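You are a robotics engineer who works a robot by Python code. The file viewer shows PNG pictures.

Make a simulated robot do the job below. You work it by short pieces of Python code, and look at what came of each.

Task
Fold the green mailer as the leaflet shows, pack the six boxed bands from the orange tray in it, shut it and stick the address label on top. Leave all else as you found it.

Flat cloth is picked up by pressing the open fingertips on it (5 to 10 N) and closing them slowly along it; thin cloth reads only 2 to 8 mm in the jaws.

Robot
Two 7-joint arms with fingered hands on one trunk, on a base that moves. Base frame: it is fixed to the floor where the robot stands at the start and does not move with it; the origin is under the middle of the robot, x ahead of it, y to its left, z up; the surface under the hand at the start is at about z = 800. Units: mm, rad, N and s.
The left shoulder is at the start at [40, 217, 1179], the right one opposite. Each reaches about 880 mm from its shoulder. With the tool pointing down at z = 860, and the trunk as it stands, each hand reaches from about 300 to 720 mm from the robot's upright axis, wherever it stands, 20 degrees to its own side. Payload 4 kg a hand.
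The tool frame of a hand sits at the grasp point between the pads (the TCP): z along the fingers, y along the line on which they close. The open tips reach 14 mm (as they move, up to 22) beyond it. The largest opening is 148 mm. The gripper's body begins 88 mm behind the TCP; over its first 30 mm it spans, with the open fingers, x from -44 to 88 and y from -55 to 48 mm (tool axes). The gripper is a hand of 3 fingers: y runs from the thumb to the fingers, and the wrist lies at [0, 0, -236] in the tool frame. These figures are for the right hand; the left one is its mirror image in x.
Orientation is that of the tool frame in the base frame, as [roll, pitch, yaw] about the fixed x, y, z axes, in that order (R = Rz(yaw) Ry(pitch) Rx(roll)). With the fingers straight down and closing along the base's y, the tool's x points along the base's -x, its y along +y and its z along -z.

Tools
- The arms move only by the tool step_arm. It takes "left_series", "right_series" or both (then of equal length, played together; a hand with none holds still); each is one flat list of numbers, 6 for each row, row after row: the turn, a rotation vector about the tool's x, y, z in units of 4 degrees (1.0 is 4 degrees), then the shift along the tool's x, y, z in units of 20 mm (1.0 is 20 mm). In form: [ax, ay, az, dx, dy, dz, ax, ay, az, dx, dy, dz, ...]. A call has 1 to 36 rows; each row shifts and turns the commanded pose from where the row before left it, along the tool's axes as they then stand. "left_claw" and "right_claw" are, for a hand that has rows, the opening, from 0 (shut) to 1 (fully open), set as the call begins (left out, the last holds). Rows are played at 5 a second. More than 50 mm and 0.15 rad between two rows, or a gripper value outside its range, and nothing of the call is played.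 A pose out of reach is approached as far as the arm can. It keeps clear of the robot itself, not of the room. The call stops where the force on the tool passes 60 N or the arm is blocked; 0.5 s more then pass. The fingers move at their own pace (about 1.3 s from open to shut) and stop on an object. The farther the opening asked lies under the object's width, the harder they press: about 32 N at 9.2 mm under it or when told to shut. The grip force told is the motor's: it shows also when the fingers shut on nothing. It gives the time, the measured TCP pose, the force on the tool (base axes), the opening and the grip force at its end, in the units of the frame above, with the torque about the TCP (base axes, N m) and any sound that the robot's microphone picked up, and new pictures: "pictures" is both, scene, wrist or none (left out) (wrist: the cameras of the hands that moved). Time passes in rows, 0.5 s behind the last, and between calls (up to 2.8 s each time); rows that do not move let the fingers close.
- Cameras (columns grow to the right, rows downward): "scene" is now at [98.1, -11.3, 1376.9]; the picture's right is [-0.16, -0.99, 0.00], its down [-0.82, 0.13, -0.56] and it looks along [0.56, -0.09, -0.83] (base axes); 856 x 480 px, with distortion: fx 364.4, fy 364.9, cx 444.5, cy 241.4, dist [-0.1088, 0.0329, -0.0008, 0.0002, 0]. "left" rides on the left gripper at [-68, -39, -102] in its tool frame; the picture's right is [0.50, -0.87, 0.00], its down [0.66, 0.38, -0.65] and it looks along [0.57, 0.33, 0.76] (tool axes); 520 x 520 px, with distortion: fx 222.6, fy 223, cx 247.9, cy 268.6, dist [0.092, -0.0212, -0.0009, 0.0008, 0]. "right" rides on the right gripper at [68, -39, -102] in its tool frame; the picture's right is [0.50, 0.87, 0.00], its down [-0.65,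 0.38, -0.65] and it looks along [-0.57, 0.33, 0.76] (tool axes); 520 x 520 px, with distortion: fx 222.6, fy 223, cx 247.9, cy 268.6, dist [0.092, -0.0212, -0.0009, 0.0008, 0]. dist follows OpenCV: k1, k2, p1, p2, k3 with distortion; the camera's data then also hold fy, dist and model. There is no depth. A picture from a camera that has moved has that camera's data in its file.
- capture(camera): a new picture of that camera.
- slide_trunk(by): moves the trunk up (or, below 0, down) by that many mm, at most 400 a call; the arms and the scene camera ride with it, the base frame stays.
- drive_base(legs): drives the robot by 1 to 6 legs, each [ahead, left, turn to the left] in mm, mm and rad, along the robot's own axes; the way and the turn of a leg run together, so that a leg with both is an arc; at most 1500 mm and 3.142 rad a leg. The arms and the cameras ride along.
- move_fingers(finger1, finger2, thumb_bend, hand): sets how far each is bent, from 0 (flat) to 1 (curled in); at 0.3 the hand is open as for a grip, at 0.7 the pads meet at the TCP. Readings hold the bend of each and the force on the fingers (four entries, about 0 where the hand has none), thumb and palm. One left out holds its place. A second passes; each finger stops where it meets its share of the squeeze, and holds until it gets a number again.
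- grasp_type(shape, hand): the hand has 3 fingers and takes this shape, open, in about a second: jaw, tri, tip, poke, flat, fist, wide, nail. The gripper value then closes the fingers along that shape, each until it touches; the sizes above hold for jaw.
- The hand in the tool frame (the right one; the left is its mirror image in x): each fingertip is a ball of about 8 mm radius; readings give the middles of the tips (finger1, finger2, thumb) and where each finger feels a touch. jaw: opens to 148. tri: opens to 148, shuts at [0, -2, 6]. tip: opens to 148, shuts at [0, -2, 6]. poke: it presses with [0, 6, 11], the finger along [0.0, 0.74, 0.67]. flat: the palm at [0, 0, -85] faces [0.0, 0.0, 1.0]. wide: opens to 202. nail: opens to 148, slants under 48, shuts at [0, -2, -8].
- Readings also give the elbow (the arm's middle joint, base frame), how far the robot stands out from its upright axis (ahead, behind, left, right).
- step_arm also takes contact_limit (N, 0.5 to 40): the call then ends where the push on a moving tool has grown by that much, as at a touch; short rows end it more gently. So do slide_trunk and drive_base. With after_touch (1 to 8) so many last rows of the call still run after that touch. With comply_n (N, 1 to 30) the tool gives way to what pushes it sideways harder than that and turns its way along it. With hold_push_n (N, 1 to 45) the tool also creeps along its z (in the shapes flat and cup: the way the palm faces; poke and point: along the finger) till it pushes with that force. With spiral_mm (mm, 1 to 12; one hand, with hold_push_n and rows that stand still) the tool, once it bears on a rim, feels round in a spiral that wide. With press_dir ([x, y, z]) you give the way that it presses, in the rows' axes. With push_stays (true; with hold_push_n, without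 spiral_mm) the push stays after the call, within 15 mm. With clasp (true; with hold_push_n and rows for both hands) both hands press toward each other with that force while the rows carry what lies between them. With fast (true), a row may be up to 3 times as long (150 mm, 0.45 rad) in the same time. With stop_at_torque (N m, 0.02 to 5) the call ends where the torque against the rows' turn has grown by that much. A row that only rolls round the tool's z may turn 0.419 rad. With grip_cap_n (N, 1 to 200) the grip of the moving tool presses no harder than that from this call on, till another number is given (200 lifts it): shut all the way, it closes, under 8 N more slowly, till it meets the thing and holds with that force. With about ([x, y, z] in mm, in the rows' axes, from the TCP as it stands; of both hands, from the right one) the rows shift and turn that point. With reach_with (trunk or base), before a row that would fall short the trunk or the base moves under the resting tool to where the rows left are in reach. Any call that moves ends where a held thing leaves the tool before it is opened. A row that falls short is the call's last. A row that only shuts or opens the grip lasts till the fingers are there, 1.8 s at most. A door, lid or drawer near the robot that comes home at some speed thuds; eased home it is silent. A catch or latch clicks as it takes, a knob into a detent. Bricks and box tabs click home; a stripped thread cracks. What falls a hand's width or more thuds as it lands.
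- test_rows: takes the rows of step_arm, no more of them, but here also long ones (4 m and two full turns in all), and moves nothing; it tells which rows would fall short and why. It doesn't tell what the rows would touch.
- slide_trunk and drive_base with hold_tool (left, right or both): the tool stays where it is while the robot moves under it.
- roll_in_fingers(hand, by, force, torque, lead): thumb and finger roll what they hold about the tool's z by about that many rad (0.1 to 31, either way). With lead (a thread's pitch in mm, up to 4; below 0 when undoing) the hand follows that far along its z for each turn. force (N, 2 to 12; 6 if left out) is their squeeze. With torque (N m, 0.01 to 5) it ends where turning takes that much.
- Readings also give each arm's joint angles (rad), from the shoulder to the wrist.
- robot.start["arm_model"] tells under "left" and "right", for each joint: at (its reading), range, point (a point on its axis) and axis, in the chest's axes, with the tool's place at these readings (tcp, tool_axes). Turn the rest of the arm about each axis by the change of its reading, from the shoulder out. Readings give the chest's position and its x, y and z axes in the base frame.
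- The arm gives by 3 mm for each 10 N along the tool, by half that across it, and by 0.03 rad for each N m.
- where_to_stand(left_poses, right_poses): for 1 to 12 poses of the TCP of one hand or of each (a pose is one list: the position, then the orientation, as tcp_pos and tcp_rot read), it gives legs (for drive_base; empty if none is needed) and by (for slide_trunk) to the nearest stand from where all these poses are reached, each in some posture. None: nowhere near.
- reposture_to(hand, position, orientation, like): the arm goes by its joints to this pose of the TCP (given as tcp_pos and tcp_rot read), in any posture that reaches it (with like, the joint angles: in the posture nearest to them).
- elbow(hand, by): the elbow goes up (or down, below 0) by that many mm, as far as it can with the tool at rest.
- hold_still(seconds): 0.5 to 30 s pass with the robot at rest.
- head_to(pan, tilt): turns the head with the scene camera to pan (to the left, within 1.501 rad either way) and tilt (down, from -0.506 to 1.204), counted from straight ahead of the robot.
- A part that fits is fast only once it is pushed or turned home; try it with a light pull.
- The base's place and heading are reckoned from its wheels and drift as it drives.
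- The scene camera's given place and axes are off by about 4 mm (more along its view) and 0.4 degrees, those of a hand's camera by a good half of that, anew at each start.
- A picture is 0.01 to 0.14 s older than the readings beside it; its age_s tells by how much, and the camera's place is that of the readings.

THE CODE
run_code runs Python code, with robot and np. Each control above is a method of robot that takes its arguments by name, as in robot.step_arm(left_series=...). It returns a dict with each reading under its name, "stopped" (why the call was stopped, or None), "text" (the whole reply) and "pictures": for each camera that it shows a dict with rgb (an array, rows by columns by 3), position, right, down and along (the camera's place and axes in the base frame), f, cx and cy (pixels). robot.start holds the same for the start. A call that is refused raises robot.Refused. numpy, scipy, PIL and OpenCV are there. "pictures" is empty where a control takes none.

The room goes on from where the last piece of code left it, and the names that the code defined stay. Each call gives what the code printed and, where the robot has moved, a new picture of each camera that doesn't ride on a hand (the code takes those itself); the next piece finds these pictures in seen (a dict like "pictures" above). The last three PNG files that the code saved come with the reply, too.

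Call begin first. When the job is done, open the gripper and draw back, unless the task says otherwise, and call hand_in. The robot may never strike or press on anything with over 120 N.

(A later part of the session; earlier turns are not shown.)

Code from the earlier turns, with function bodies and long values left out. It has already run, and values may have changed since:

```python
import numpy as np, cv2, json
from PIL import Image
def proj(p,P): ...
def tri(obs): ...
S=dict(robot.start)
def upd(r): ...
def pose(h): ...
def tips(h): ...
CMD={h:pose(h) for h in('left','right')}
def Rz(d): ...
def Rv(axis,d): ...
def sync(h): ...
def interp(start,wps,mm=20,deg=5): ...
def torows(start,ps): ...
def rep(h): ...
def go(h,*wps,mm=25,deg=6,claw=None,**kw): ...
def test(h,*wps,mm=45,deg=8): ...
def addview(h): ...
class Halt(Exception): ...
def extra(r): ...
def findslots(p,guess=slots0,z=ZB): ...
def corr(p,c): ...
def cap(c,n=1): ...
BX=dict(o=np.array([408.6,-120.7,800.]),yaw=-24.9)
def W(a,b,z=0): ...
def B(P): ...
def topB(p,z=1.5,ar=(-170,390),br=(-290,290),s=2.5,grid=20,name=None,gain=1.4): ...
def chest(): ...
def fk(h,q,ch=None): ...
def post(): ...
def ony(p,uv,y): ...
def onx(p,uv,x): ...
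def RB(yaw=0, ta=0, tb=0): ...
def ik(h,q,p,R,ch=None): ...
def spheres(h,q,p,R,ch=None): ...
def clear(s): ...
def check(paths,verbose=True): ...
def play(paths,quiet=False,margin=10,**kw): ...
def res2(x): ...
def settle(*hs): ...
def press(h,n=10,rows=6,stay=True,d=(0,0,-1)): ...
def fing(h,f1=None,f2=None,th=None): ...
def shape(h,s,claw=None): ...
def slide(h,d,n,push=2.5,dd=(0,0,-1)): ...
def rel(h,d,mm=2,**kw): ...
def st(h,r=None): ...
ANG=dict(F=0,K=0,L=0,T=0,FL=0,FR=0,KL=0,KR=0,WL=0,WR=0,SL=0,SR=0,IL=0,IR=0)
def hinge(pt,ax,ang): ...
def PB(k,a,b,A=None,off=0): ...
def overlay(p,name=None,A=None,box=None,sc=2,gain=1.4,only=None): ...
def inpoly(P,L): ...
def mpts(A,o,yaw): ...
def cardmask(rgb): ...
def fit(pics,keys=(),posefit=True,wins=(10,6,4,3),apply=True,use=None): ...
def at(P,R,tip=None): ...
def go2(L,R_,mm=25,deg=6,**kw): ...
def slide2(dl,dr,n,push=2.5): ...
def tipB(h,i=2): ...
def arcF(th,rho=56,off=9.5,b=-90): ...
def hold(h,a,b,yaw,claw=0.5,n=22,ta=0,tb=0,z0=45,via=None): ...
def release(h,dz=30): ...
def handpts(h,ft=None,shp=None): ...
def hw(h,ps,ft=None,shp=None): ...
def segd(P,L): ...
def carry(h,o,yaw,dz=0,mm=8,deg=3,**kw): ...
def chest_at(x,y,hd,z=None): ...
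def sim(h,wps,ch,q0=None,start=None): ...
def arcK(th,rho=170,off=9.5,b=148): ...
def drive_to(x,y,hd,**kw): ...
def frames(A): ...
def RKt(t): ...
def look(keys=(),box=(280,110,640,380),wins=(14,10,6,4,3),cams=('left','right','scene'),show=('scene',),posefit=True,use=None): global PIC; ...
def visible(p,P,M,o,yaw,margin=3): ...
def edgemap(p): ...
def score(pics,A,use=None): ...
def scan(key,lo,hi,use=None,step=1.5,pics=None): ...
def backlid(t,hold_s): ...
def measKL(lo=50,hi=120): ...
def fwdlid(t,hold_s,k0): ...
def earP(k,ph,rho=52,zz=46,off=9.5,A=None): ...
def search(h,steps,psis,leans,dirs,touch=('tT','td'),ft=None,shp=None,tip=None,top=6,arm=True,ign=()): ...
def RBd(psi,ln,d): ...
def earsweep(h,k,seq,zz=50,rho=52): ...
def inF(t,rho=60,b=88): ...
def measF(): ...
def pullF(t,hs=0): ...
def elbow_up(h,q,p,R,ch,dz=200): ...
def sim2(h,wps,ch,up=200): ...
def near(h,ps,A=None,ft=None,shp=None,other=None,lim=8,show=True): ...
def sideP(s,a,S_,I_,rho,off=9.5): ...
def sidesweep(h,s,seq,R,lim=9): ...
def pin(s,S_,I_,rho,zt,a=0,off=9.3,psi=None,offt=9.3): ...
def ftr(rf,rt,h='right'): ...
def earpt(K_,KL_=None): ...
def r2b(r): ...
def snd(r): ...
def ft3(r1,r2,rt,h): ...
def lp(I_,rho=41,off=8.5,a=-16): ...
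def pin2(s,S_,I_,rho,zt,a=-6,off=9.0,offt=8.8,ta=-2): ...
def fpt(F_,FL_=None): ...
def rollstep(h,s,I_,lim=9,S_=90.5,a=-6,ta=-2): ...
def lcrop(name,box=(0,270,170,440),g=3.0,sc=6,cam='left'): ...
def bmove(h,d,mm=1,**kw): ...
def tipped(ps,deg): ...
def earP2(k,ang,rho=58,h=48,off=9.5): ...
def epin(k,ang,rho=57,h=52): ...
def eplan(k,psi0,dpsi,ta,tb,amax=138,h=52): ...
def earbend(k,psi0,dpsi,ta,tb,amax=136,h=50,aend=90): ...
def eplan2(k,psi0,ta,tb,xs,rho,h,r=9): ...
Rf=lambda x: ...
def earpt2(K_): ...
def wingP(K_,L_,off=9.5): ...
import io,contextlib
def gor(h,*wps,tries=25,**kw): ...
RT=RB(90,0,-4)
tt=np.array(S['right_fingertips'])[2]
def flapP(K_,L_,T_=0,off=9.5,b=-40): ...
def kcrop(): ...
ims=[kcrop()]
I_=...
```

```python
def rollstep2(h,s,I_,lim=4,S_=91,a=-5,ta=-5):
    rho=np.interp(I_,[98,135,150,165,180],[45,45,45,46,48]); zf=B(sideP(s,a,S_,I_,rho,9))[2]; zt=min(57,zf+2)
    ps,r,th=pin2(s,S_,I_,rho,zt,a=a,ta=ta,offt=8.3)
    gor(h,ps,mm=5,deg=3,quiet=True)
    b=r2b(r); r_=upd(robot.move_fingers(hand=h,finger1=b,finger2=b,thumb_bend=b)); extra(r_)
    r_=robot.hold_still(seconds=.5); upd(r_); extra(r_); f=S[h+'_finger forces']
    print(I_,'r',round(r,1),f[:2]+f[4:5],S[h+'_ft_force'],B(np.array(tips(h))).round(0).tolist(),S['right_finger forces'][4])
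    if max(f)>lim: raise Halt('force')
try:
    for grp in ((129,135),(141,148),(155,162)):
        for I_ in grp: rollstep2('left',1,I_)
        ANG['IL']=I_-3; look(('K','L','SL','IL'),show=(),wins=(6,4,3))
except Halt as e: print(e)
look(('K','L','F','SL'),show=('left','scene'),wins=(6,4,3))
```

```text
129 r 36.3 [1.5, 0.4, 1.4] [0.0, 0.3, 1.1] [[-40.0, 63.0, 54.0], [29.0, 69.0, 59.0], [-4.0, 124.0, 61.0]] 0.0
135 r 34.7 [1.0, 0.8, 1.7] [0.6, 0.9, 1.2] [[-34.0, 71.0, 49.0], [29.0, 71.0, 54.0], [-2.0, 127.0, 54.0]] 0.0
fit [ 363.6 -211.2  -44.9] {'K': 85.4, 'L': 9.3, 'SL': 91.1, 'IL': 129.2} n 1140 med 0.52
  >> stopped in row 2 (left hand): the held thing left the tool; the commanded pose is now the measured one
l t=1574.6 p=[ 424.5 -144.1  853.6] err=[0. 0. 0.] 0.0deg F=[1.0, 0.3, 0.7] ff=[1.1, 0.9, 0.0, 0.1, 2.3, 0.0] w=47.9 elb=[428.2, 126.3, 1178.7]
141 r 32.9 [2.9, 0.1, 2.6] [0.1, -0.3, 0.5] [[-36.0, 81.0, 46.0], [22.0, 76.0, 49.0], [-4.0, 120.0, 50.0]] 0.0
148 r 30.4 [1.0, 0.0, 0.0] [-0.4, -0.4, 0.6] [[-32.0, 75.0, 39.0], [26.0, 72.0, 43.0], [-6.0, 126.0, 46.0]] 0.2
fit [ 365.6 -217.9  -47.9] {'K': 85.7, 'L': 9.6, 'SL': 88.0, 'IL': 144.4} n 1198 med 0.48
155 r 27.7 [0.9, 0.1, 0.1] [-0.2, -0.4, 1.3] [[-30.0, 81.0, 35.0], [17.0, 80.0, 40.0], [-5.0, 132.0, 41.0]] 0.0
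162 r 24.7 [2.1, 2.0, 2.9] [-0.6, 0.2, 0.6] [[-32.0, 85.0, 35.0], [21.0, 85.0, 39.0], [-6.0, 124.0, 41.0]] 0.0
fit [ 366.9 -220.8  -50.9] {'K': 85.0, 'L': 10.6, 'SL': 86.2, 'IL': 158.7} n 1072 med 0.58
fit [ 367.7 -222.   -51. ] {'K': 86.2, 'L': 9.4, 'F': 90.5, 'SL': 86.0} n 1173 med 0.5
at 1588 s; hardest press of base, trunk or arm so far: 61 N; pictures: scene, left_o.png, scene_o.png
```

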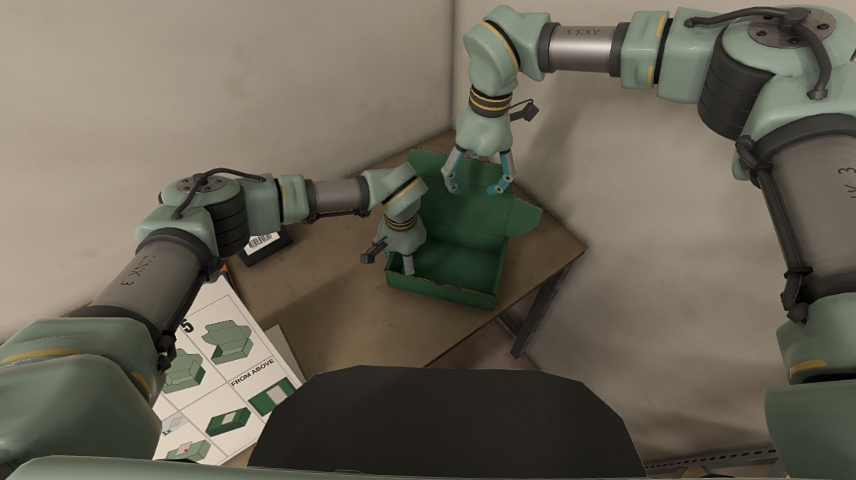

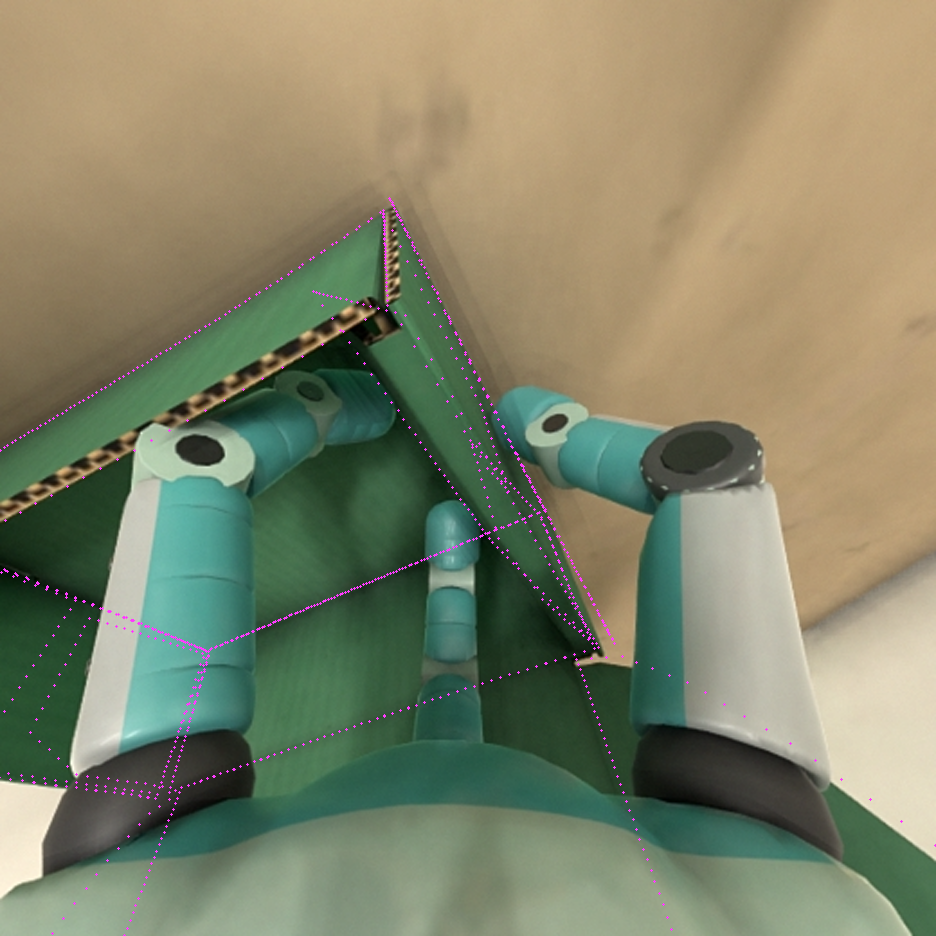

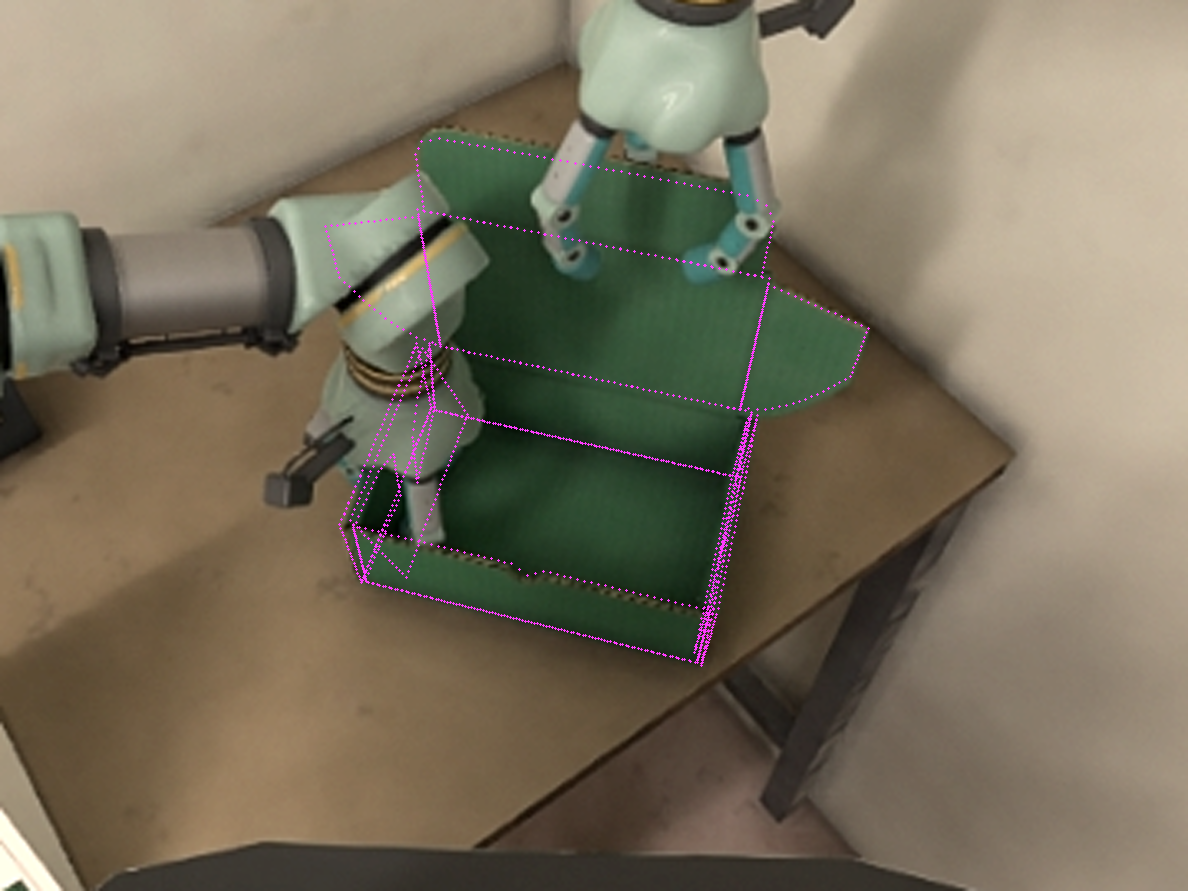

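```python
ANG.update(K=88.5,L=5,SL=89)
try:
    for I_ in (169,176): rollstep2('left',1,I_,lim=6,a=0,ta=-4)
except Halt as e: print(e)
r=upd(robot.step_arm(left_series=[0]*6*8,left_claw=0,grip_cap_n=9)); extra(r); print(S['left_fingertips'],S['left_finger forces'],S['left_ft_force']); sync('left')
bmove('right',(22,0,0),mm=4); bmove('right',(5,0,55),mm=10)
gor('right',(W(-20,-70,315),RB(80,0,-4)),quiet=True)
ANG.update(IL=180,L=1)
look(('K','L','F','SL'),show=('left','scene'),wins=(12,8,6,4,3))
```

```text
169 r 21.4 [5.4, 6.8, 12.3] [0.5, 0.4, 0.2] [[-20.0, 88.0, 28.0], [21.0, 88.0, 31.0], [-0.0, 124.0, 33.0]] 0.3
force
[[-5.8, 5.9, 6.3], [5.1, 6.4, 5.8], [0.0, -28.4, 7.3]] [10.2, 10.4, 0.0, 0.1, 12.0, 0.0] [-0.2, 0.0, 0.5]
fit [ 373.6 -219.8  -54.1] {'K': 98.3, 'L': -10.5, 'F': 85.8, 'SL': 95.9} n 1262 med 0.47
at 1599 s; hardest press of base, trunk or arm so far: 61 N; pictures: scene, left_o.png, scene_o.png
```

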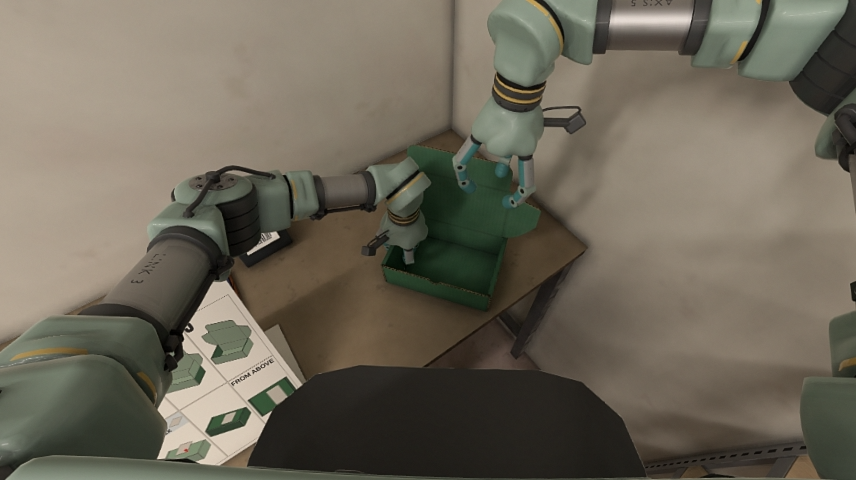

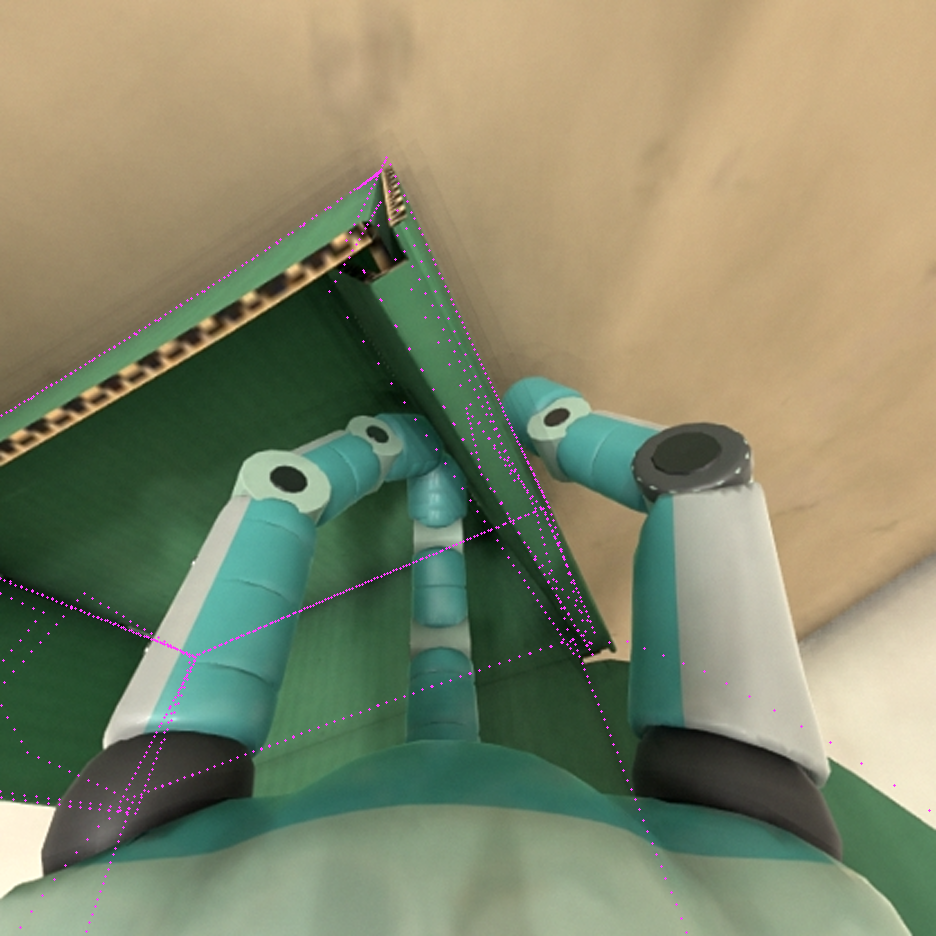

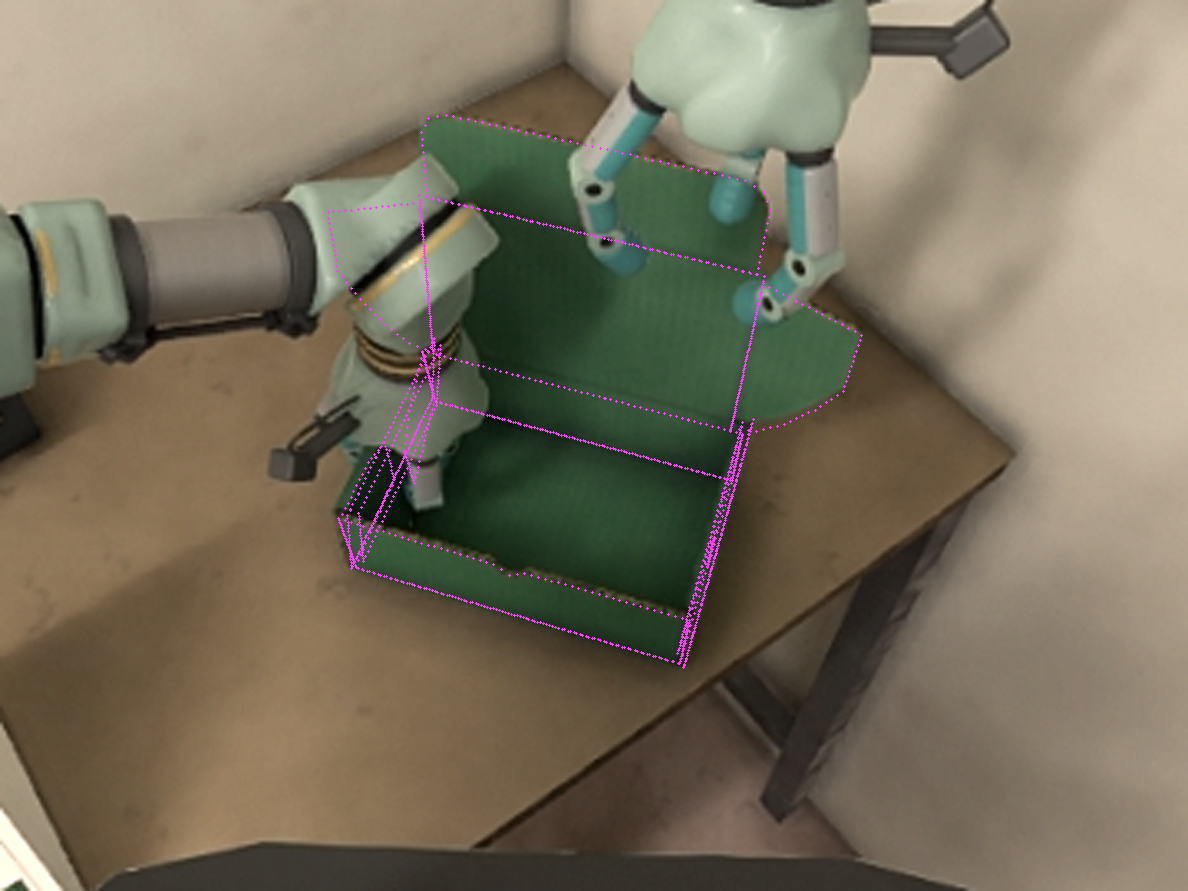

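```python
ANG.update(K=88.5,L=0,F=90,SL=88,IL=162)
fit(list(PIC.values()),keys=['L','SL'],wins=(10,6,4,3))
psv=(W(-8,-35,30),RB(48,-4,-3)); near('right',psv,None,ft3(25,25,25,'right'),'jaw',lim=20)
gor('right',(W(-25,-50,200),RB(55,-5,-3)),(W(-10,-35,110),psv[1]),claw=.2); gor('right',psv,mm=12,quiet=True); settle('right')
look(('K','L','F','SL'),show=('right',),wins=(8,6,4,3))
lcrop('r.png',(130,270,400,440),g=2.6,sc=5,cam='right');
```

```text
fit [ 373.3 -219.7  -54.5] {'L': 3.7, 'SL': 88.6} n 1289 med 0.49
{'body-OTHER': -11, '1p-F': 2, '1m-F': 7, '1T-base': 12, 'tT-base': 14, '1T-table': 14, '2T-base': 15, '1d-base': 16, 'tT-table': 16, '2T-table': 17, '1d-table': 18, 'td-base': 19}
  clear: {'arms': (-2, 6)}
r t=1601.8 p=[ 339.4 -234.6  909.9] err=[ 0.4 -2.7 -0.1] 0.4deg F=[0.0, 0.0, 0.3] ff=[0.0, 0.0, 0.0, 0.0, 0.1, 0.0] w=28.7 elb=[90.2, -356.6, 1252.3]
Traceback (most recent call last):
  File "code173", line 5, in <module>
    gor('right',(W(-25,-50,200),RB(55,-5,-3)),(W(-10,-35,110),psv[1]),claw=.2); gor('right',psv,mm=12,quiet=True); settle('right')
                                                                                ~~~^^^^^^^^^^^^^^^^^^^^^^^^^^^^^^
  File "code168", line 4, in gor
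    try: return go(h,*wps,**kw)
                ~~^^^^^^^^^^^^^
  File "code6", line 47, in go
    return play({h:interp(CMD[h],wps,mm,deg)},**kw)
  File "code17", line 55, in play
    if bad: raise Halt(f'predicted clearance {bad}')
            ^^^^^^^^^^^^^^^^^^^^^^^^^^^^^^^^^^^^^^^^
Halt: predicted clearance {'arms': (-18, 6)}
at 1602 s; hardest press of base, trunk or arm so far: 61 N; pictures: scene
```

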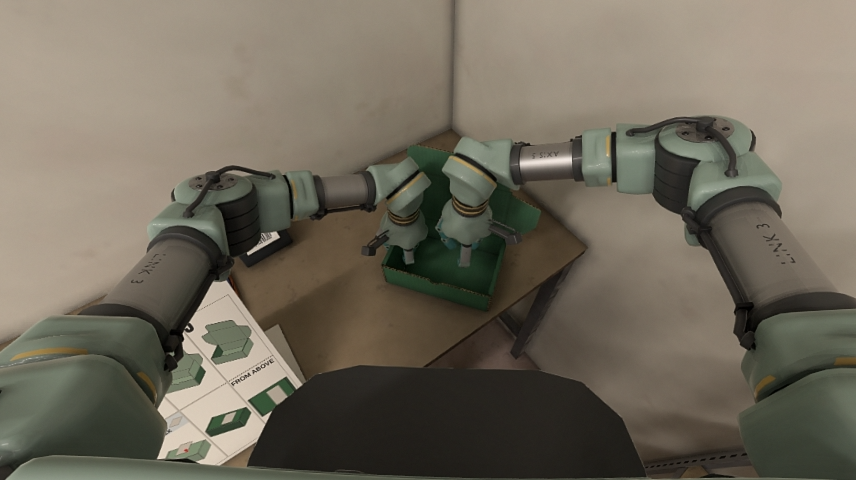

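```python
psv=(W(-5,-42,55),RB(42,-5,-10)); near('right',psv,lim=20)
gor('right',psv,mm=12,quiet=True); settle('right')
look(('L','SL'),show=('right',),wins=(8,6,4,3))
p=PIC['right']; u=proj(p,np.array([W(0,100,2)]))[0].astype(int); print(u)
lcrop('r.png',(u[0]-100,u[1]-40,u[0]+100,u[1]+90),g=2.6,sc=6,cam='right');
```

```text
{'1p-F': 13, '1m-F': 14, 'tp-MR': 19, 'tp-IR': 19}
fit [ 374.3 -219.4  -54.1] {'L': 3.3, 'SL': 89.4} n 1106 med 0.52
[282 300]
at 1604 s; hardest press of base, trunk or arm so far: 61 N; pictures: scene, right_o.png, r.png
```

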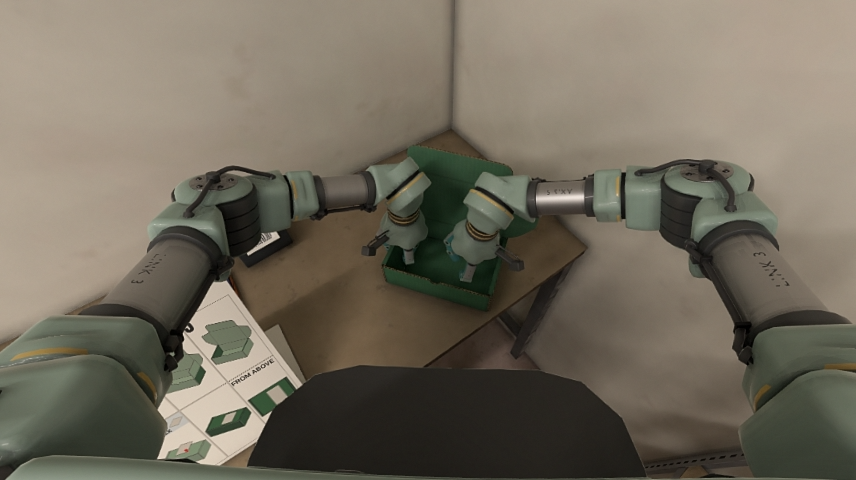

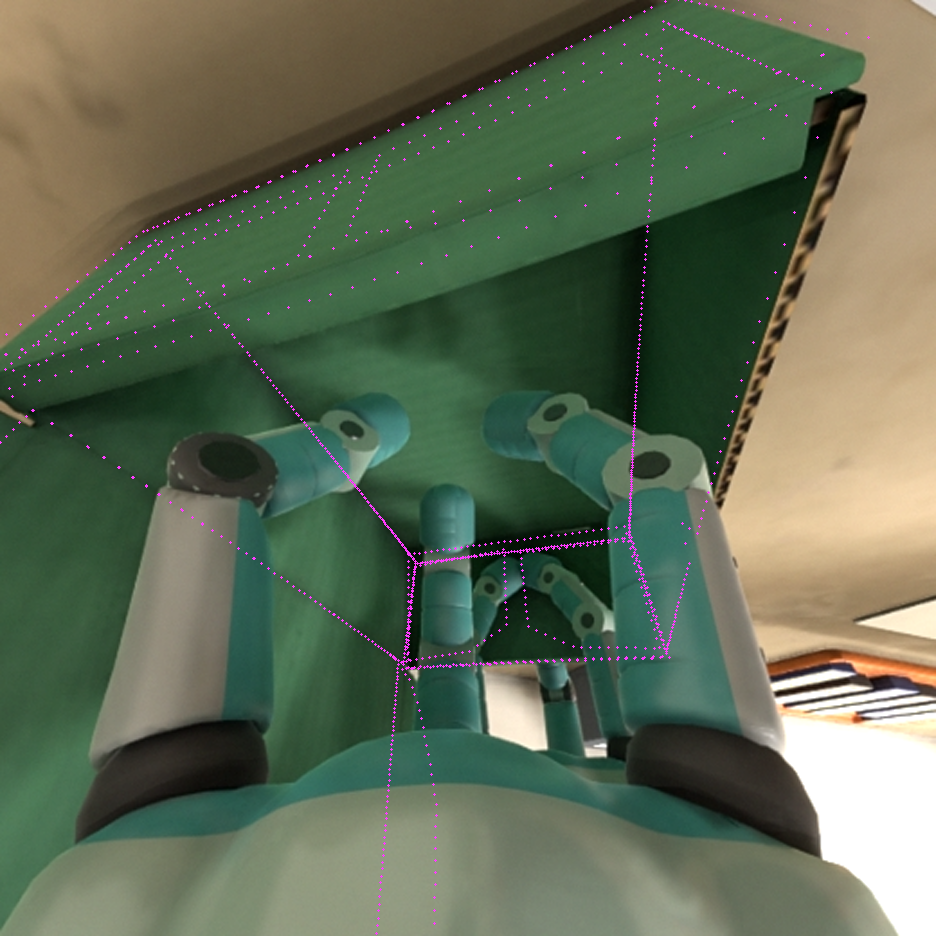

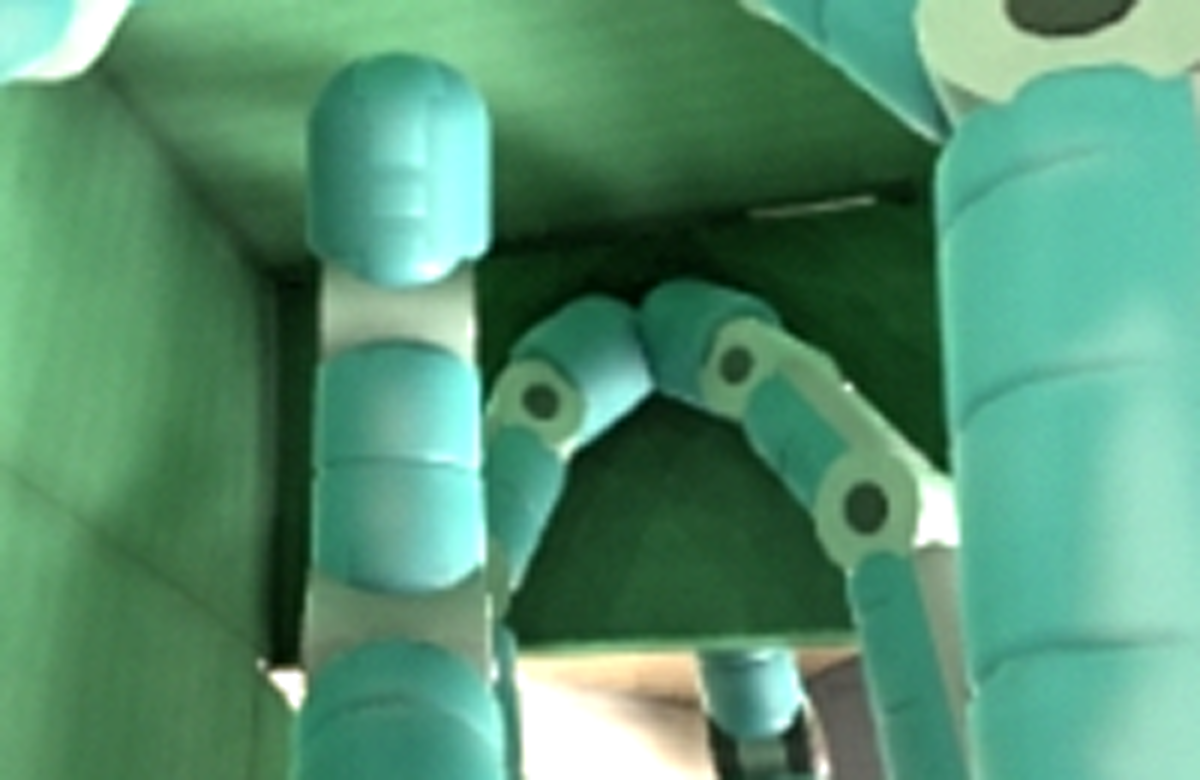

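```python
ims=[]
for c in (15,20,26,32):
    r=upd(robot.step_arm(left_series=[0]*6*6,left_claw=0,grip_cap_n=c)); extra(r)
    print(c,S['left_grip_width'],S['left_finger forces'],S['left_fingertips'],S['left_ft_force'],r['stopped']); ims.append(lcrop(None,(u[0]-15,u[1]-30,u[0]+60,u[1]+20),g=2.6,sc=9,cam='right'))
    if snd(r): break
while len(ims)<4: ims.append(ims[-1]*0)
Image.fromarray(np.vstack([np.hstack(ims[:2]),np.hstack(ims[2:])])).save('r.png')
```

```text
15 18.9 [0.0, 0.0, 0.0, 0.1, 14.4, 0.0] [[-6.1, 5.6, 5.1], [5.2, 5.6, 5.4], [0.6, -26.4, 6.5]] [-0.1, 0.5, 0.9] None
20 17.2 [0.0, 0.1, 0.0, 0.0, 16.1, 0.1] [[-5.6, 3.5, 4.3], [4.7, 2.8, 3.9], [-0.2, -21.8, 5.0]] [0.0, 0.0, 0.4] None
26 15.5 [0.1, 0.0, 0.0, 0.0, 21.1, 0.0] [[-4.6, 1.8, 4.4], [5.3, 1.3, 4.2], [-0.7, -18.4, 3.6]] [-0.4, 0.6, -0.9] None
32 15.5 [0.0, 0.1, 0.0, 0.0, 26.2, 0.0] [[-4.6, 1.8, 4.4], [4.0, 2.1, 4.4], [-0.7, -18.4, 3.6]] [-0.3, 0.1, -0.3] None
at 1610 s; hardest press of base, trunk or arm so far: 61 N; pictures: scene, r.png
```

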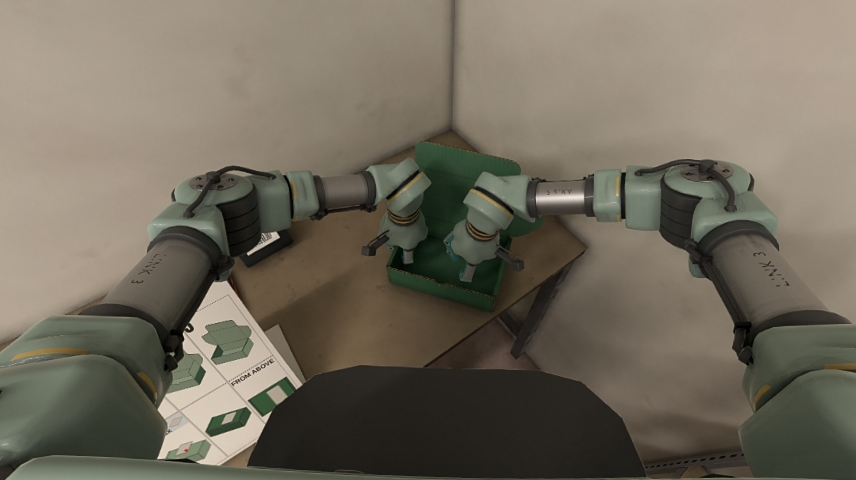

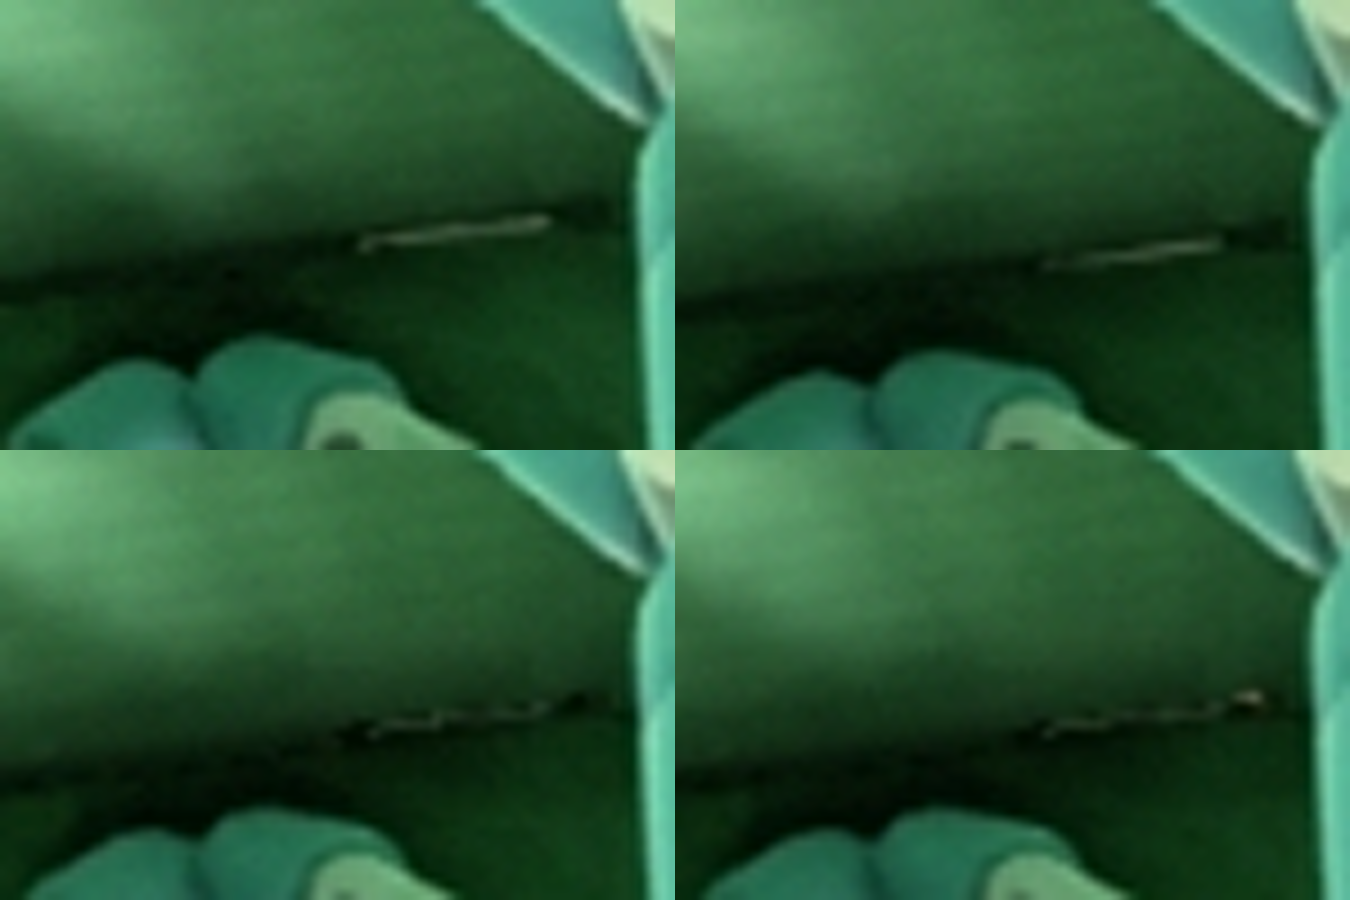

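```python
import inspect
print(pose('left'), pose('right'))
print(S.keys())
```

```text
(array([ 445.6, -158.2,  837.5]), array([[ 6.27689483e-01, -7.69440502e-01,  1.18183026e-01],
       [-7.74945096e-01, -6.32027781e-01,  9.90946954e-04],
       [ 7.39324812e-02, -9.22073636e-02, -9.92991334e-01]])) (array([ 335.8, -242. ,  854.7]), array([[-0.96011589,  0.20357713,  0.19166073],
       [ 0.21227495,  0.97686998,  0.02577558],
       [-0.18198029,  0.06543232, -0.98112272]]))
dict_keys(['stopped', 'text', 't', 'left_tcp_pos', 'left_tcp_rot', 'left_ft_force', 'left_wrist_torque', 'left_grip_width', 'left_finger_force', 'left_shape', 'left_bend', 'left_finger forces', 'left_fingertips', 'left_joint angles', 'left_elbow', 'right_tcp_pos', 'right_tcp_rot', 'right_ft_force', 'right_wrist_torque', 'right_grip_width', 'right_finger_force', 'right_shape', 'right_bend', 'right_finger forces', 'right_fingertips', 'right_joint angles', 'right_elbow', 'trunk travel left (down, up)', 'robot x, y, heading', 'stands out', 'chest position', 'chest axes', 'head pan, tilt', 'pictures', 'arm_model', 'left_mean force', 'right_mean force', "right joints allow a turn about the tool's z of", 'right_touch', 'stopped in row 14 (right hand)', 'the right forearm leant on something, up to 20 N', 'stops so far', 'stopped in row 7 (right hand)', 'the right forearm leant on something, up to 62 N', 'hardest press of base, trunk or arm so far', 'stopped in row 13 (right hand)', 'the right forearm leant on something, up to 27 N', 'stopped in row 1 (right hand)', 'the trunk leant on something, up to 13 N', 'stopped in leg 1', 'the trunk leant on something, up to 9 N', 'stopped in row 19 (right hand)', "left joints allow a turn about the tool's z of", 'left_touch', 'stopped in row 6 (left hand)', 'left_still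 pressing with', 'stopped in row 10 (right hand)', 'stopped in row 9 (left hand)', 'stopped in row 13 (left hand)', 'stopped in row 5 (left hand)', 'right_still pressing with', 'stopped in row 6 (right hand)', 'stopped in row 8 (left hand)', 'stopped in row 7 (left hand)', 'stopped in row 2 (right hand)', 'stopped in row 3 (right hand)', 'stopped in row 5 (right hand)', 'stopped in row 4 (right hand)', 'stopped in row 10 (left hand)', 'stopped in row 11 (left hand)', 'heard', 'stopped in row 4 (left hand)', 'stopped in row 3 (left hand)', 'stopped in row 2 (left hand)', 'stopped in row 1 (left hand)'])
at 1610 s; hardest press of base, trunk or arm so far: 61 N; pictures: none, as the robot has not moved
```

```python
for c in (0.1,0.17,0.22):
    r=upd(robot.step_arm(left_series=[0]*6*3,left_claw=c,grip_cap_n=32)); print(c,snd(r),S['left_finger forces'],S['left_fingertips'],S['left_ft_force'])
lcrop('l.png',box=(0,0,520,520),g=1.5,sc=2,cam='left');lcrop('r.png',box=(0,0,520,520),g=1.5,sc=2,cam='right');
```

```text
0.1 ['heard: click, click'] [0.0, 0.0, 0.0, 0.0, 2.1, 0.0] [[-7.5, 2.9, 4.4], [5.6, 2.1, 4.2], [-0.9, -20.7, 4.8]] [-0.6, -0.3, -0.6]
0.17 [] [0.0, 0.0, 0.0, 0.0, 0.4, 0.0] [[-12.4, 6.3, 3.9], [12.1, 7.3, 4.3], [0.6, -18.8, 4.2]] [0.2, 0.3, -0.2]
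0.22 [] [0.0, 0.0, 0.0, 0.0, 0.0, 0.0] [[-20.8, 12.0, 6.5], [21.5, 12.5, 6.1], [0.3, -24.5, 5.5]] [-0.4, 0.9, 0.6]
at 1612 s; hardest press of base, trunk or arm so far: 61 N; pictures: scene, l.png, r.png
```

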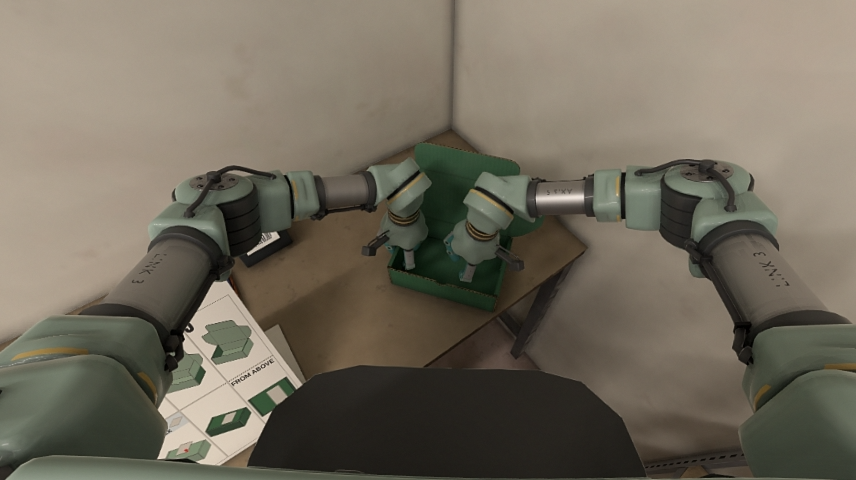

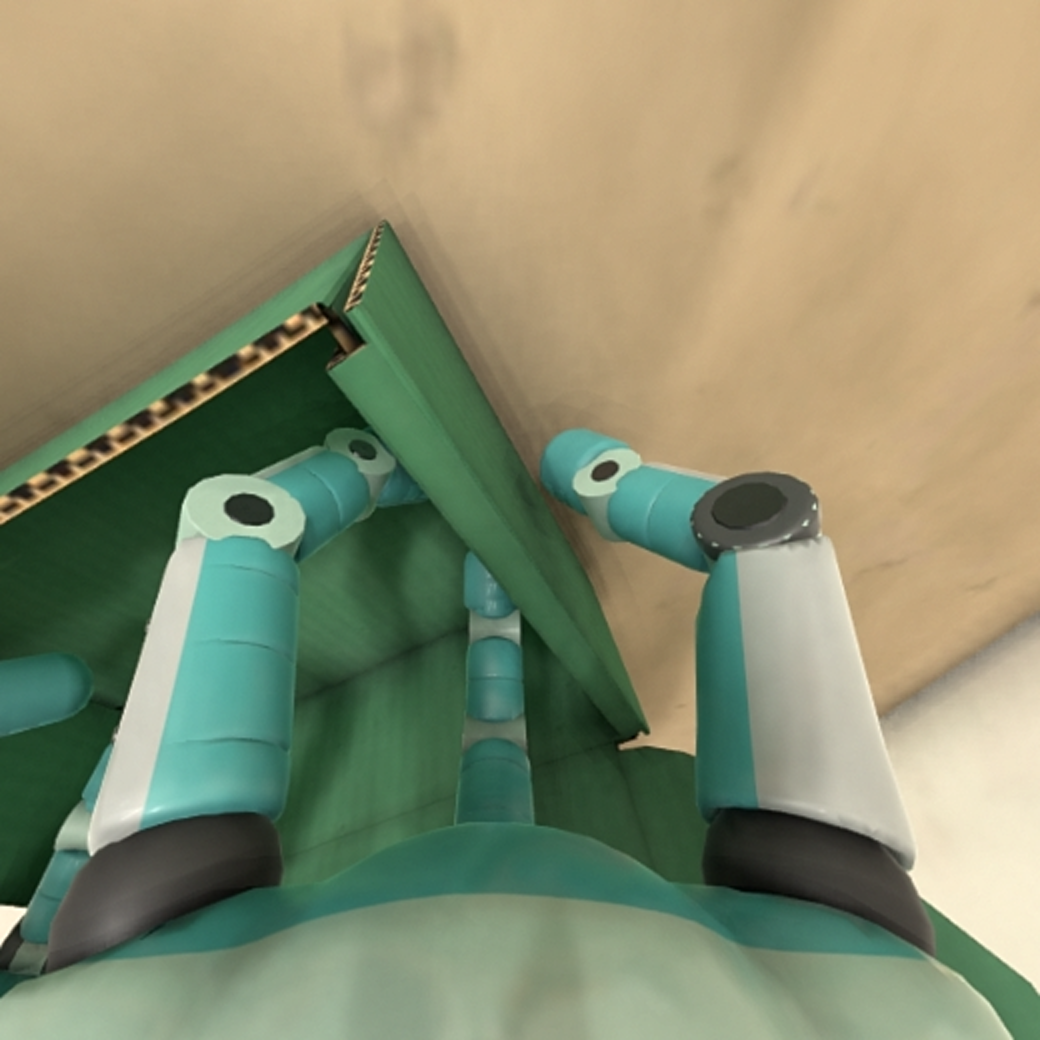

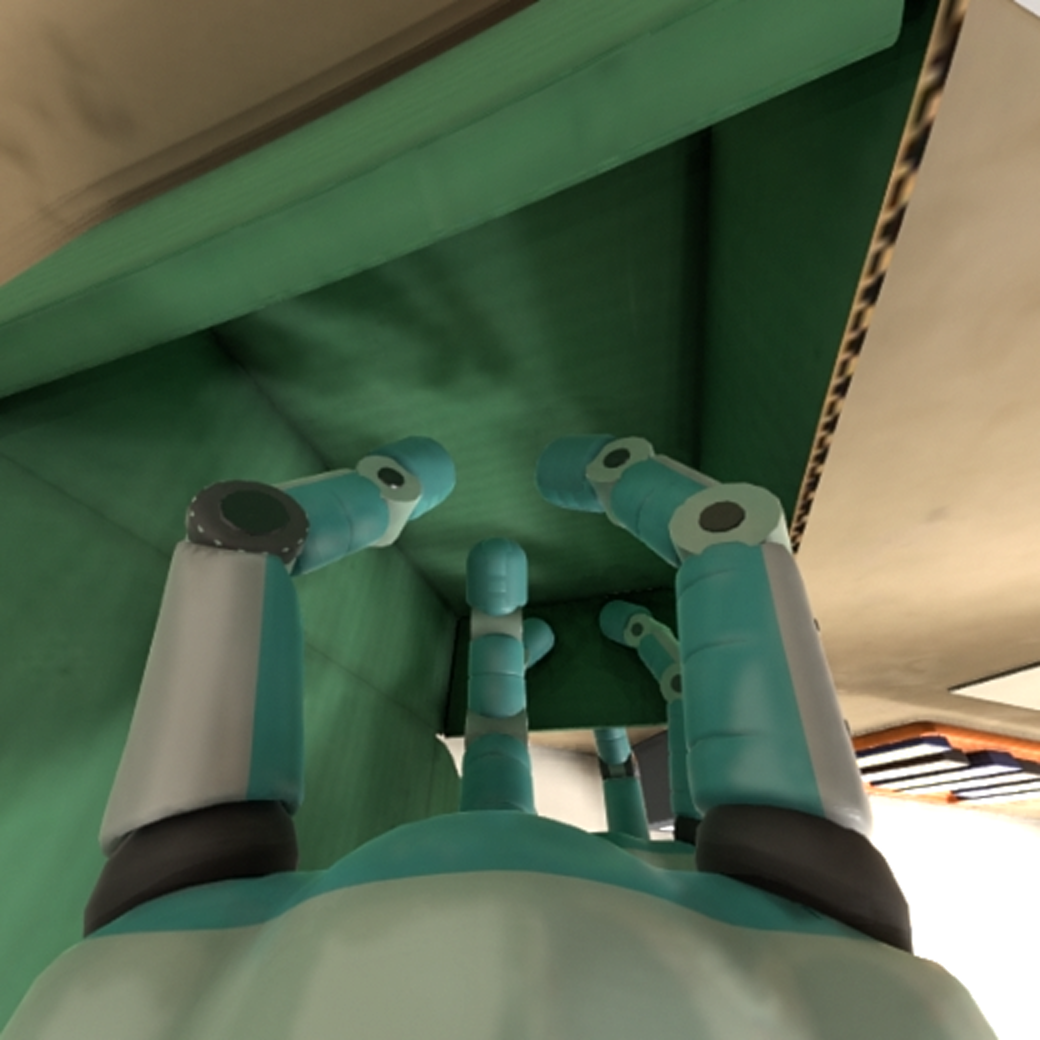

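```python
sync('left'); sync('right')
upd(robot.step_arm(left_series=[0]*6*2,left_claw=0.3))
gor('left',CMD['left'][0]+[0,0,75],mm=8,quiet=True)
gor('right',CMD['right'][0]+[0,0,60],mm=8,quiet=True)
print(B(pose('left')[0]),B(pose('right')[0]),BX,ANG)
look(keys=('F','K','T'),show=('scene','left','right'))
print(BX,ANG)
```

```text
[ -7.94841962  92.96653639 113.2       ] [ -3.29256563 -43.99467353 115.7       ] {'o': array([ 374.26427533, -219.36350271,  800.        ]), 'yaw': np.float64(-54.09031174396341)} {'F': 90, 'K': 88.5, 'L': np.float64(3.328793432831123), 'T': 0, 'FL': np.float64(90.41720021457527), 'FR': 90, 'KL': np.float64(98.40367117976602), 'KR': 90, 'WL': np.float64(4.417145615274386), 'WR': 0, 'SL': np.float64(89.4117316035257), 'SR': 89, 'IL': 162, 'IR': 180, 'P': 0, 'Q': 0}
fit [ 369.8 -230.6  -53.3] {'F': 85.9, 'K': 93.8, 'T': -48.1} n 1179 med 0.79
{'o': array([ 369.82472875, -230.5566531 ,  800.        ]), 'yaw': np.float64(-53.3322189777667)} {'F': np.float64(85.87775212867179), 'K': np.float64(93.7803947392794), 'L': np.float64(3.328793432831123), 'T': np.float64(-48.14503954593637), 'FL': np.float64(90.41720021457527), 'FR': 90, 'KL': np.float64(98.40367117976602), 'KR': 90, 'WL': np.float64(4.417145615274386), 'WR': 0, 'SL': np.float64(89.4117316035257), 'SR': 89, 'IL': 162, 'IR': 180, 'P': 0, 'Q': 0}
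at 1618 s; hardest press of base, trunk or arm so far: 61 N; pictures: scene, scene_o.png, left_o.png, right_o.png
```

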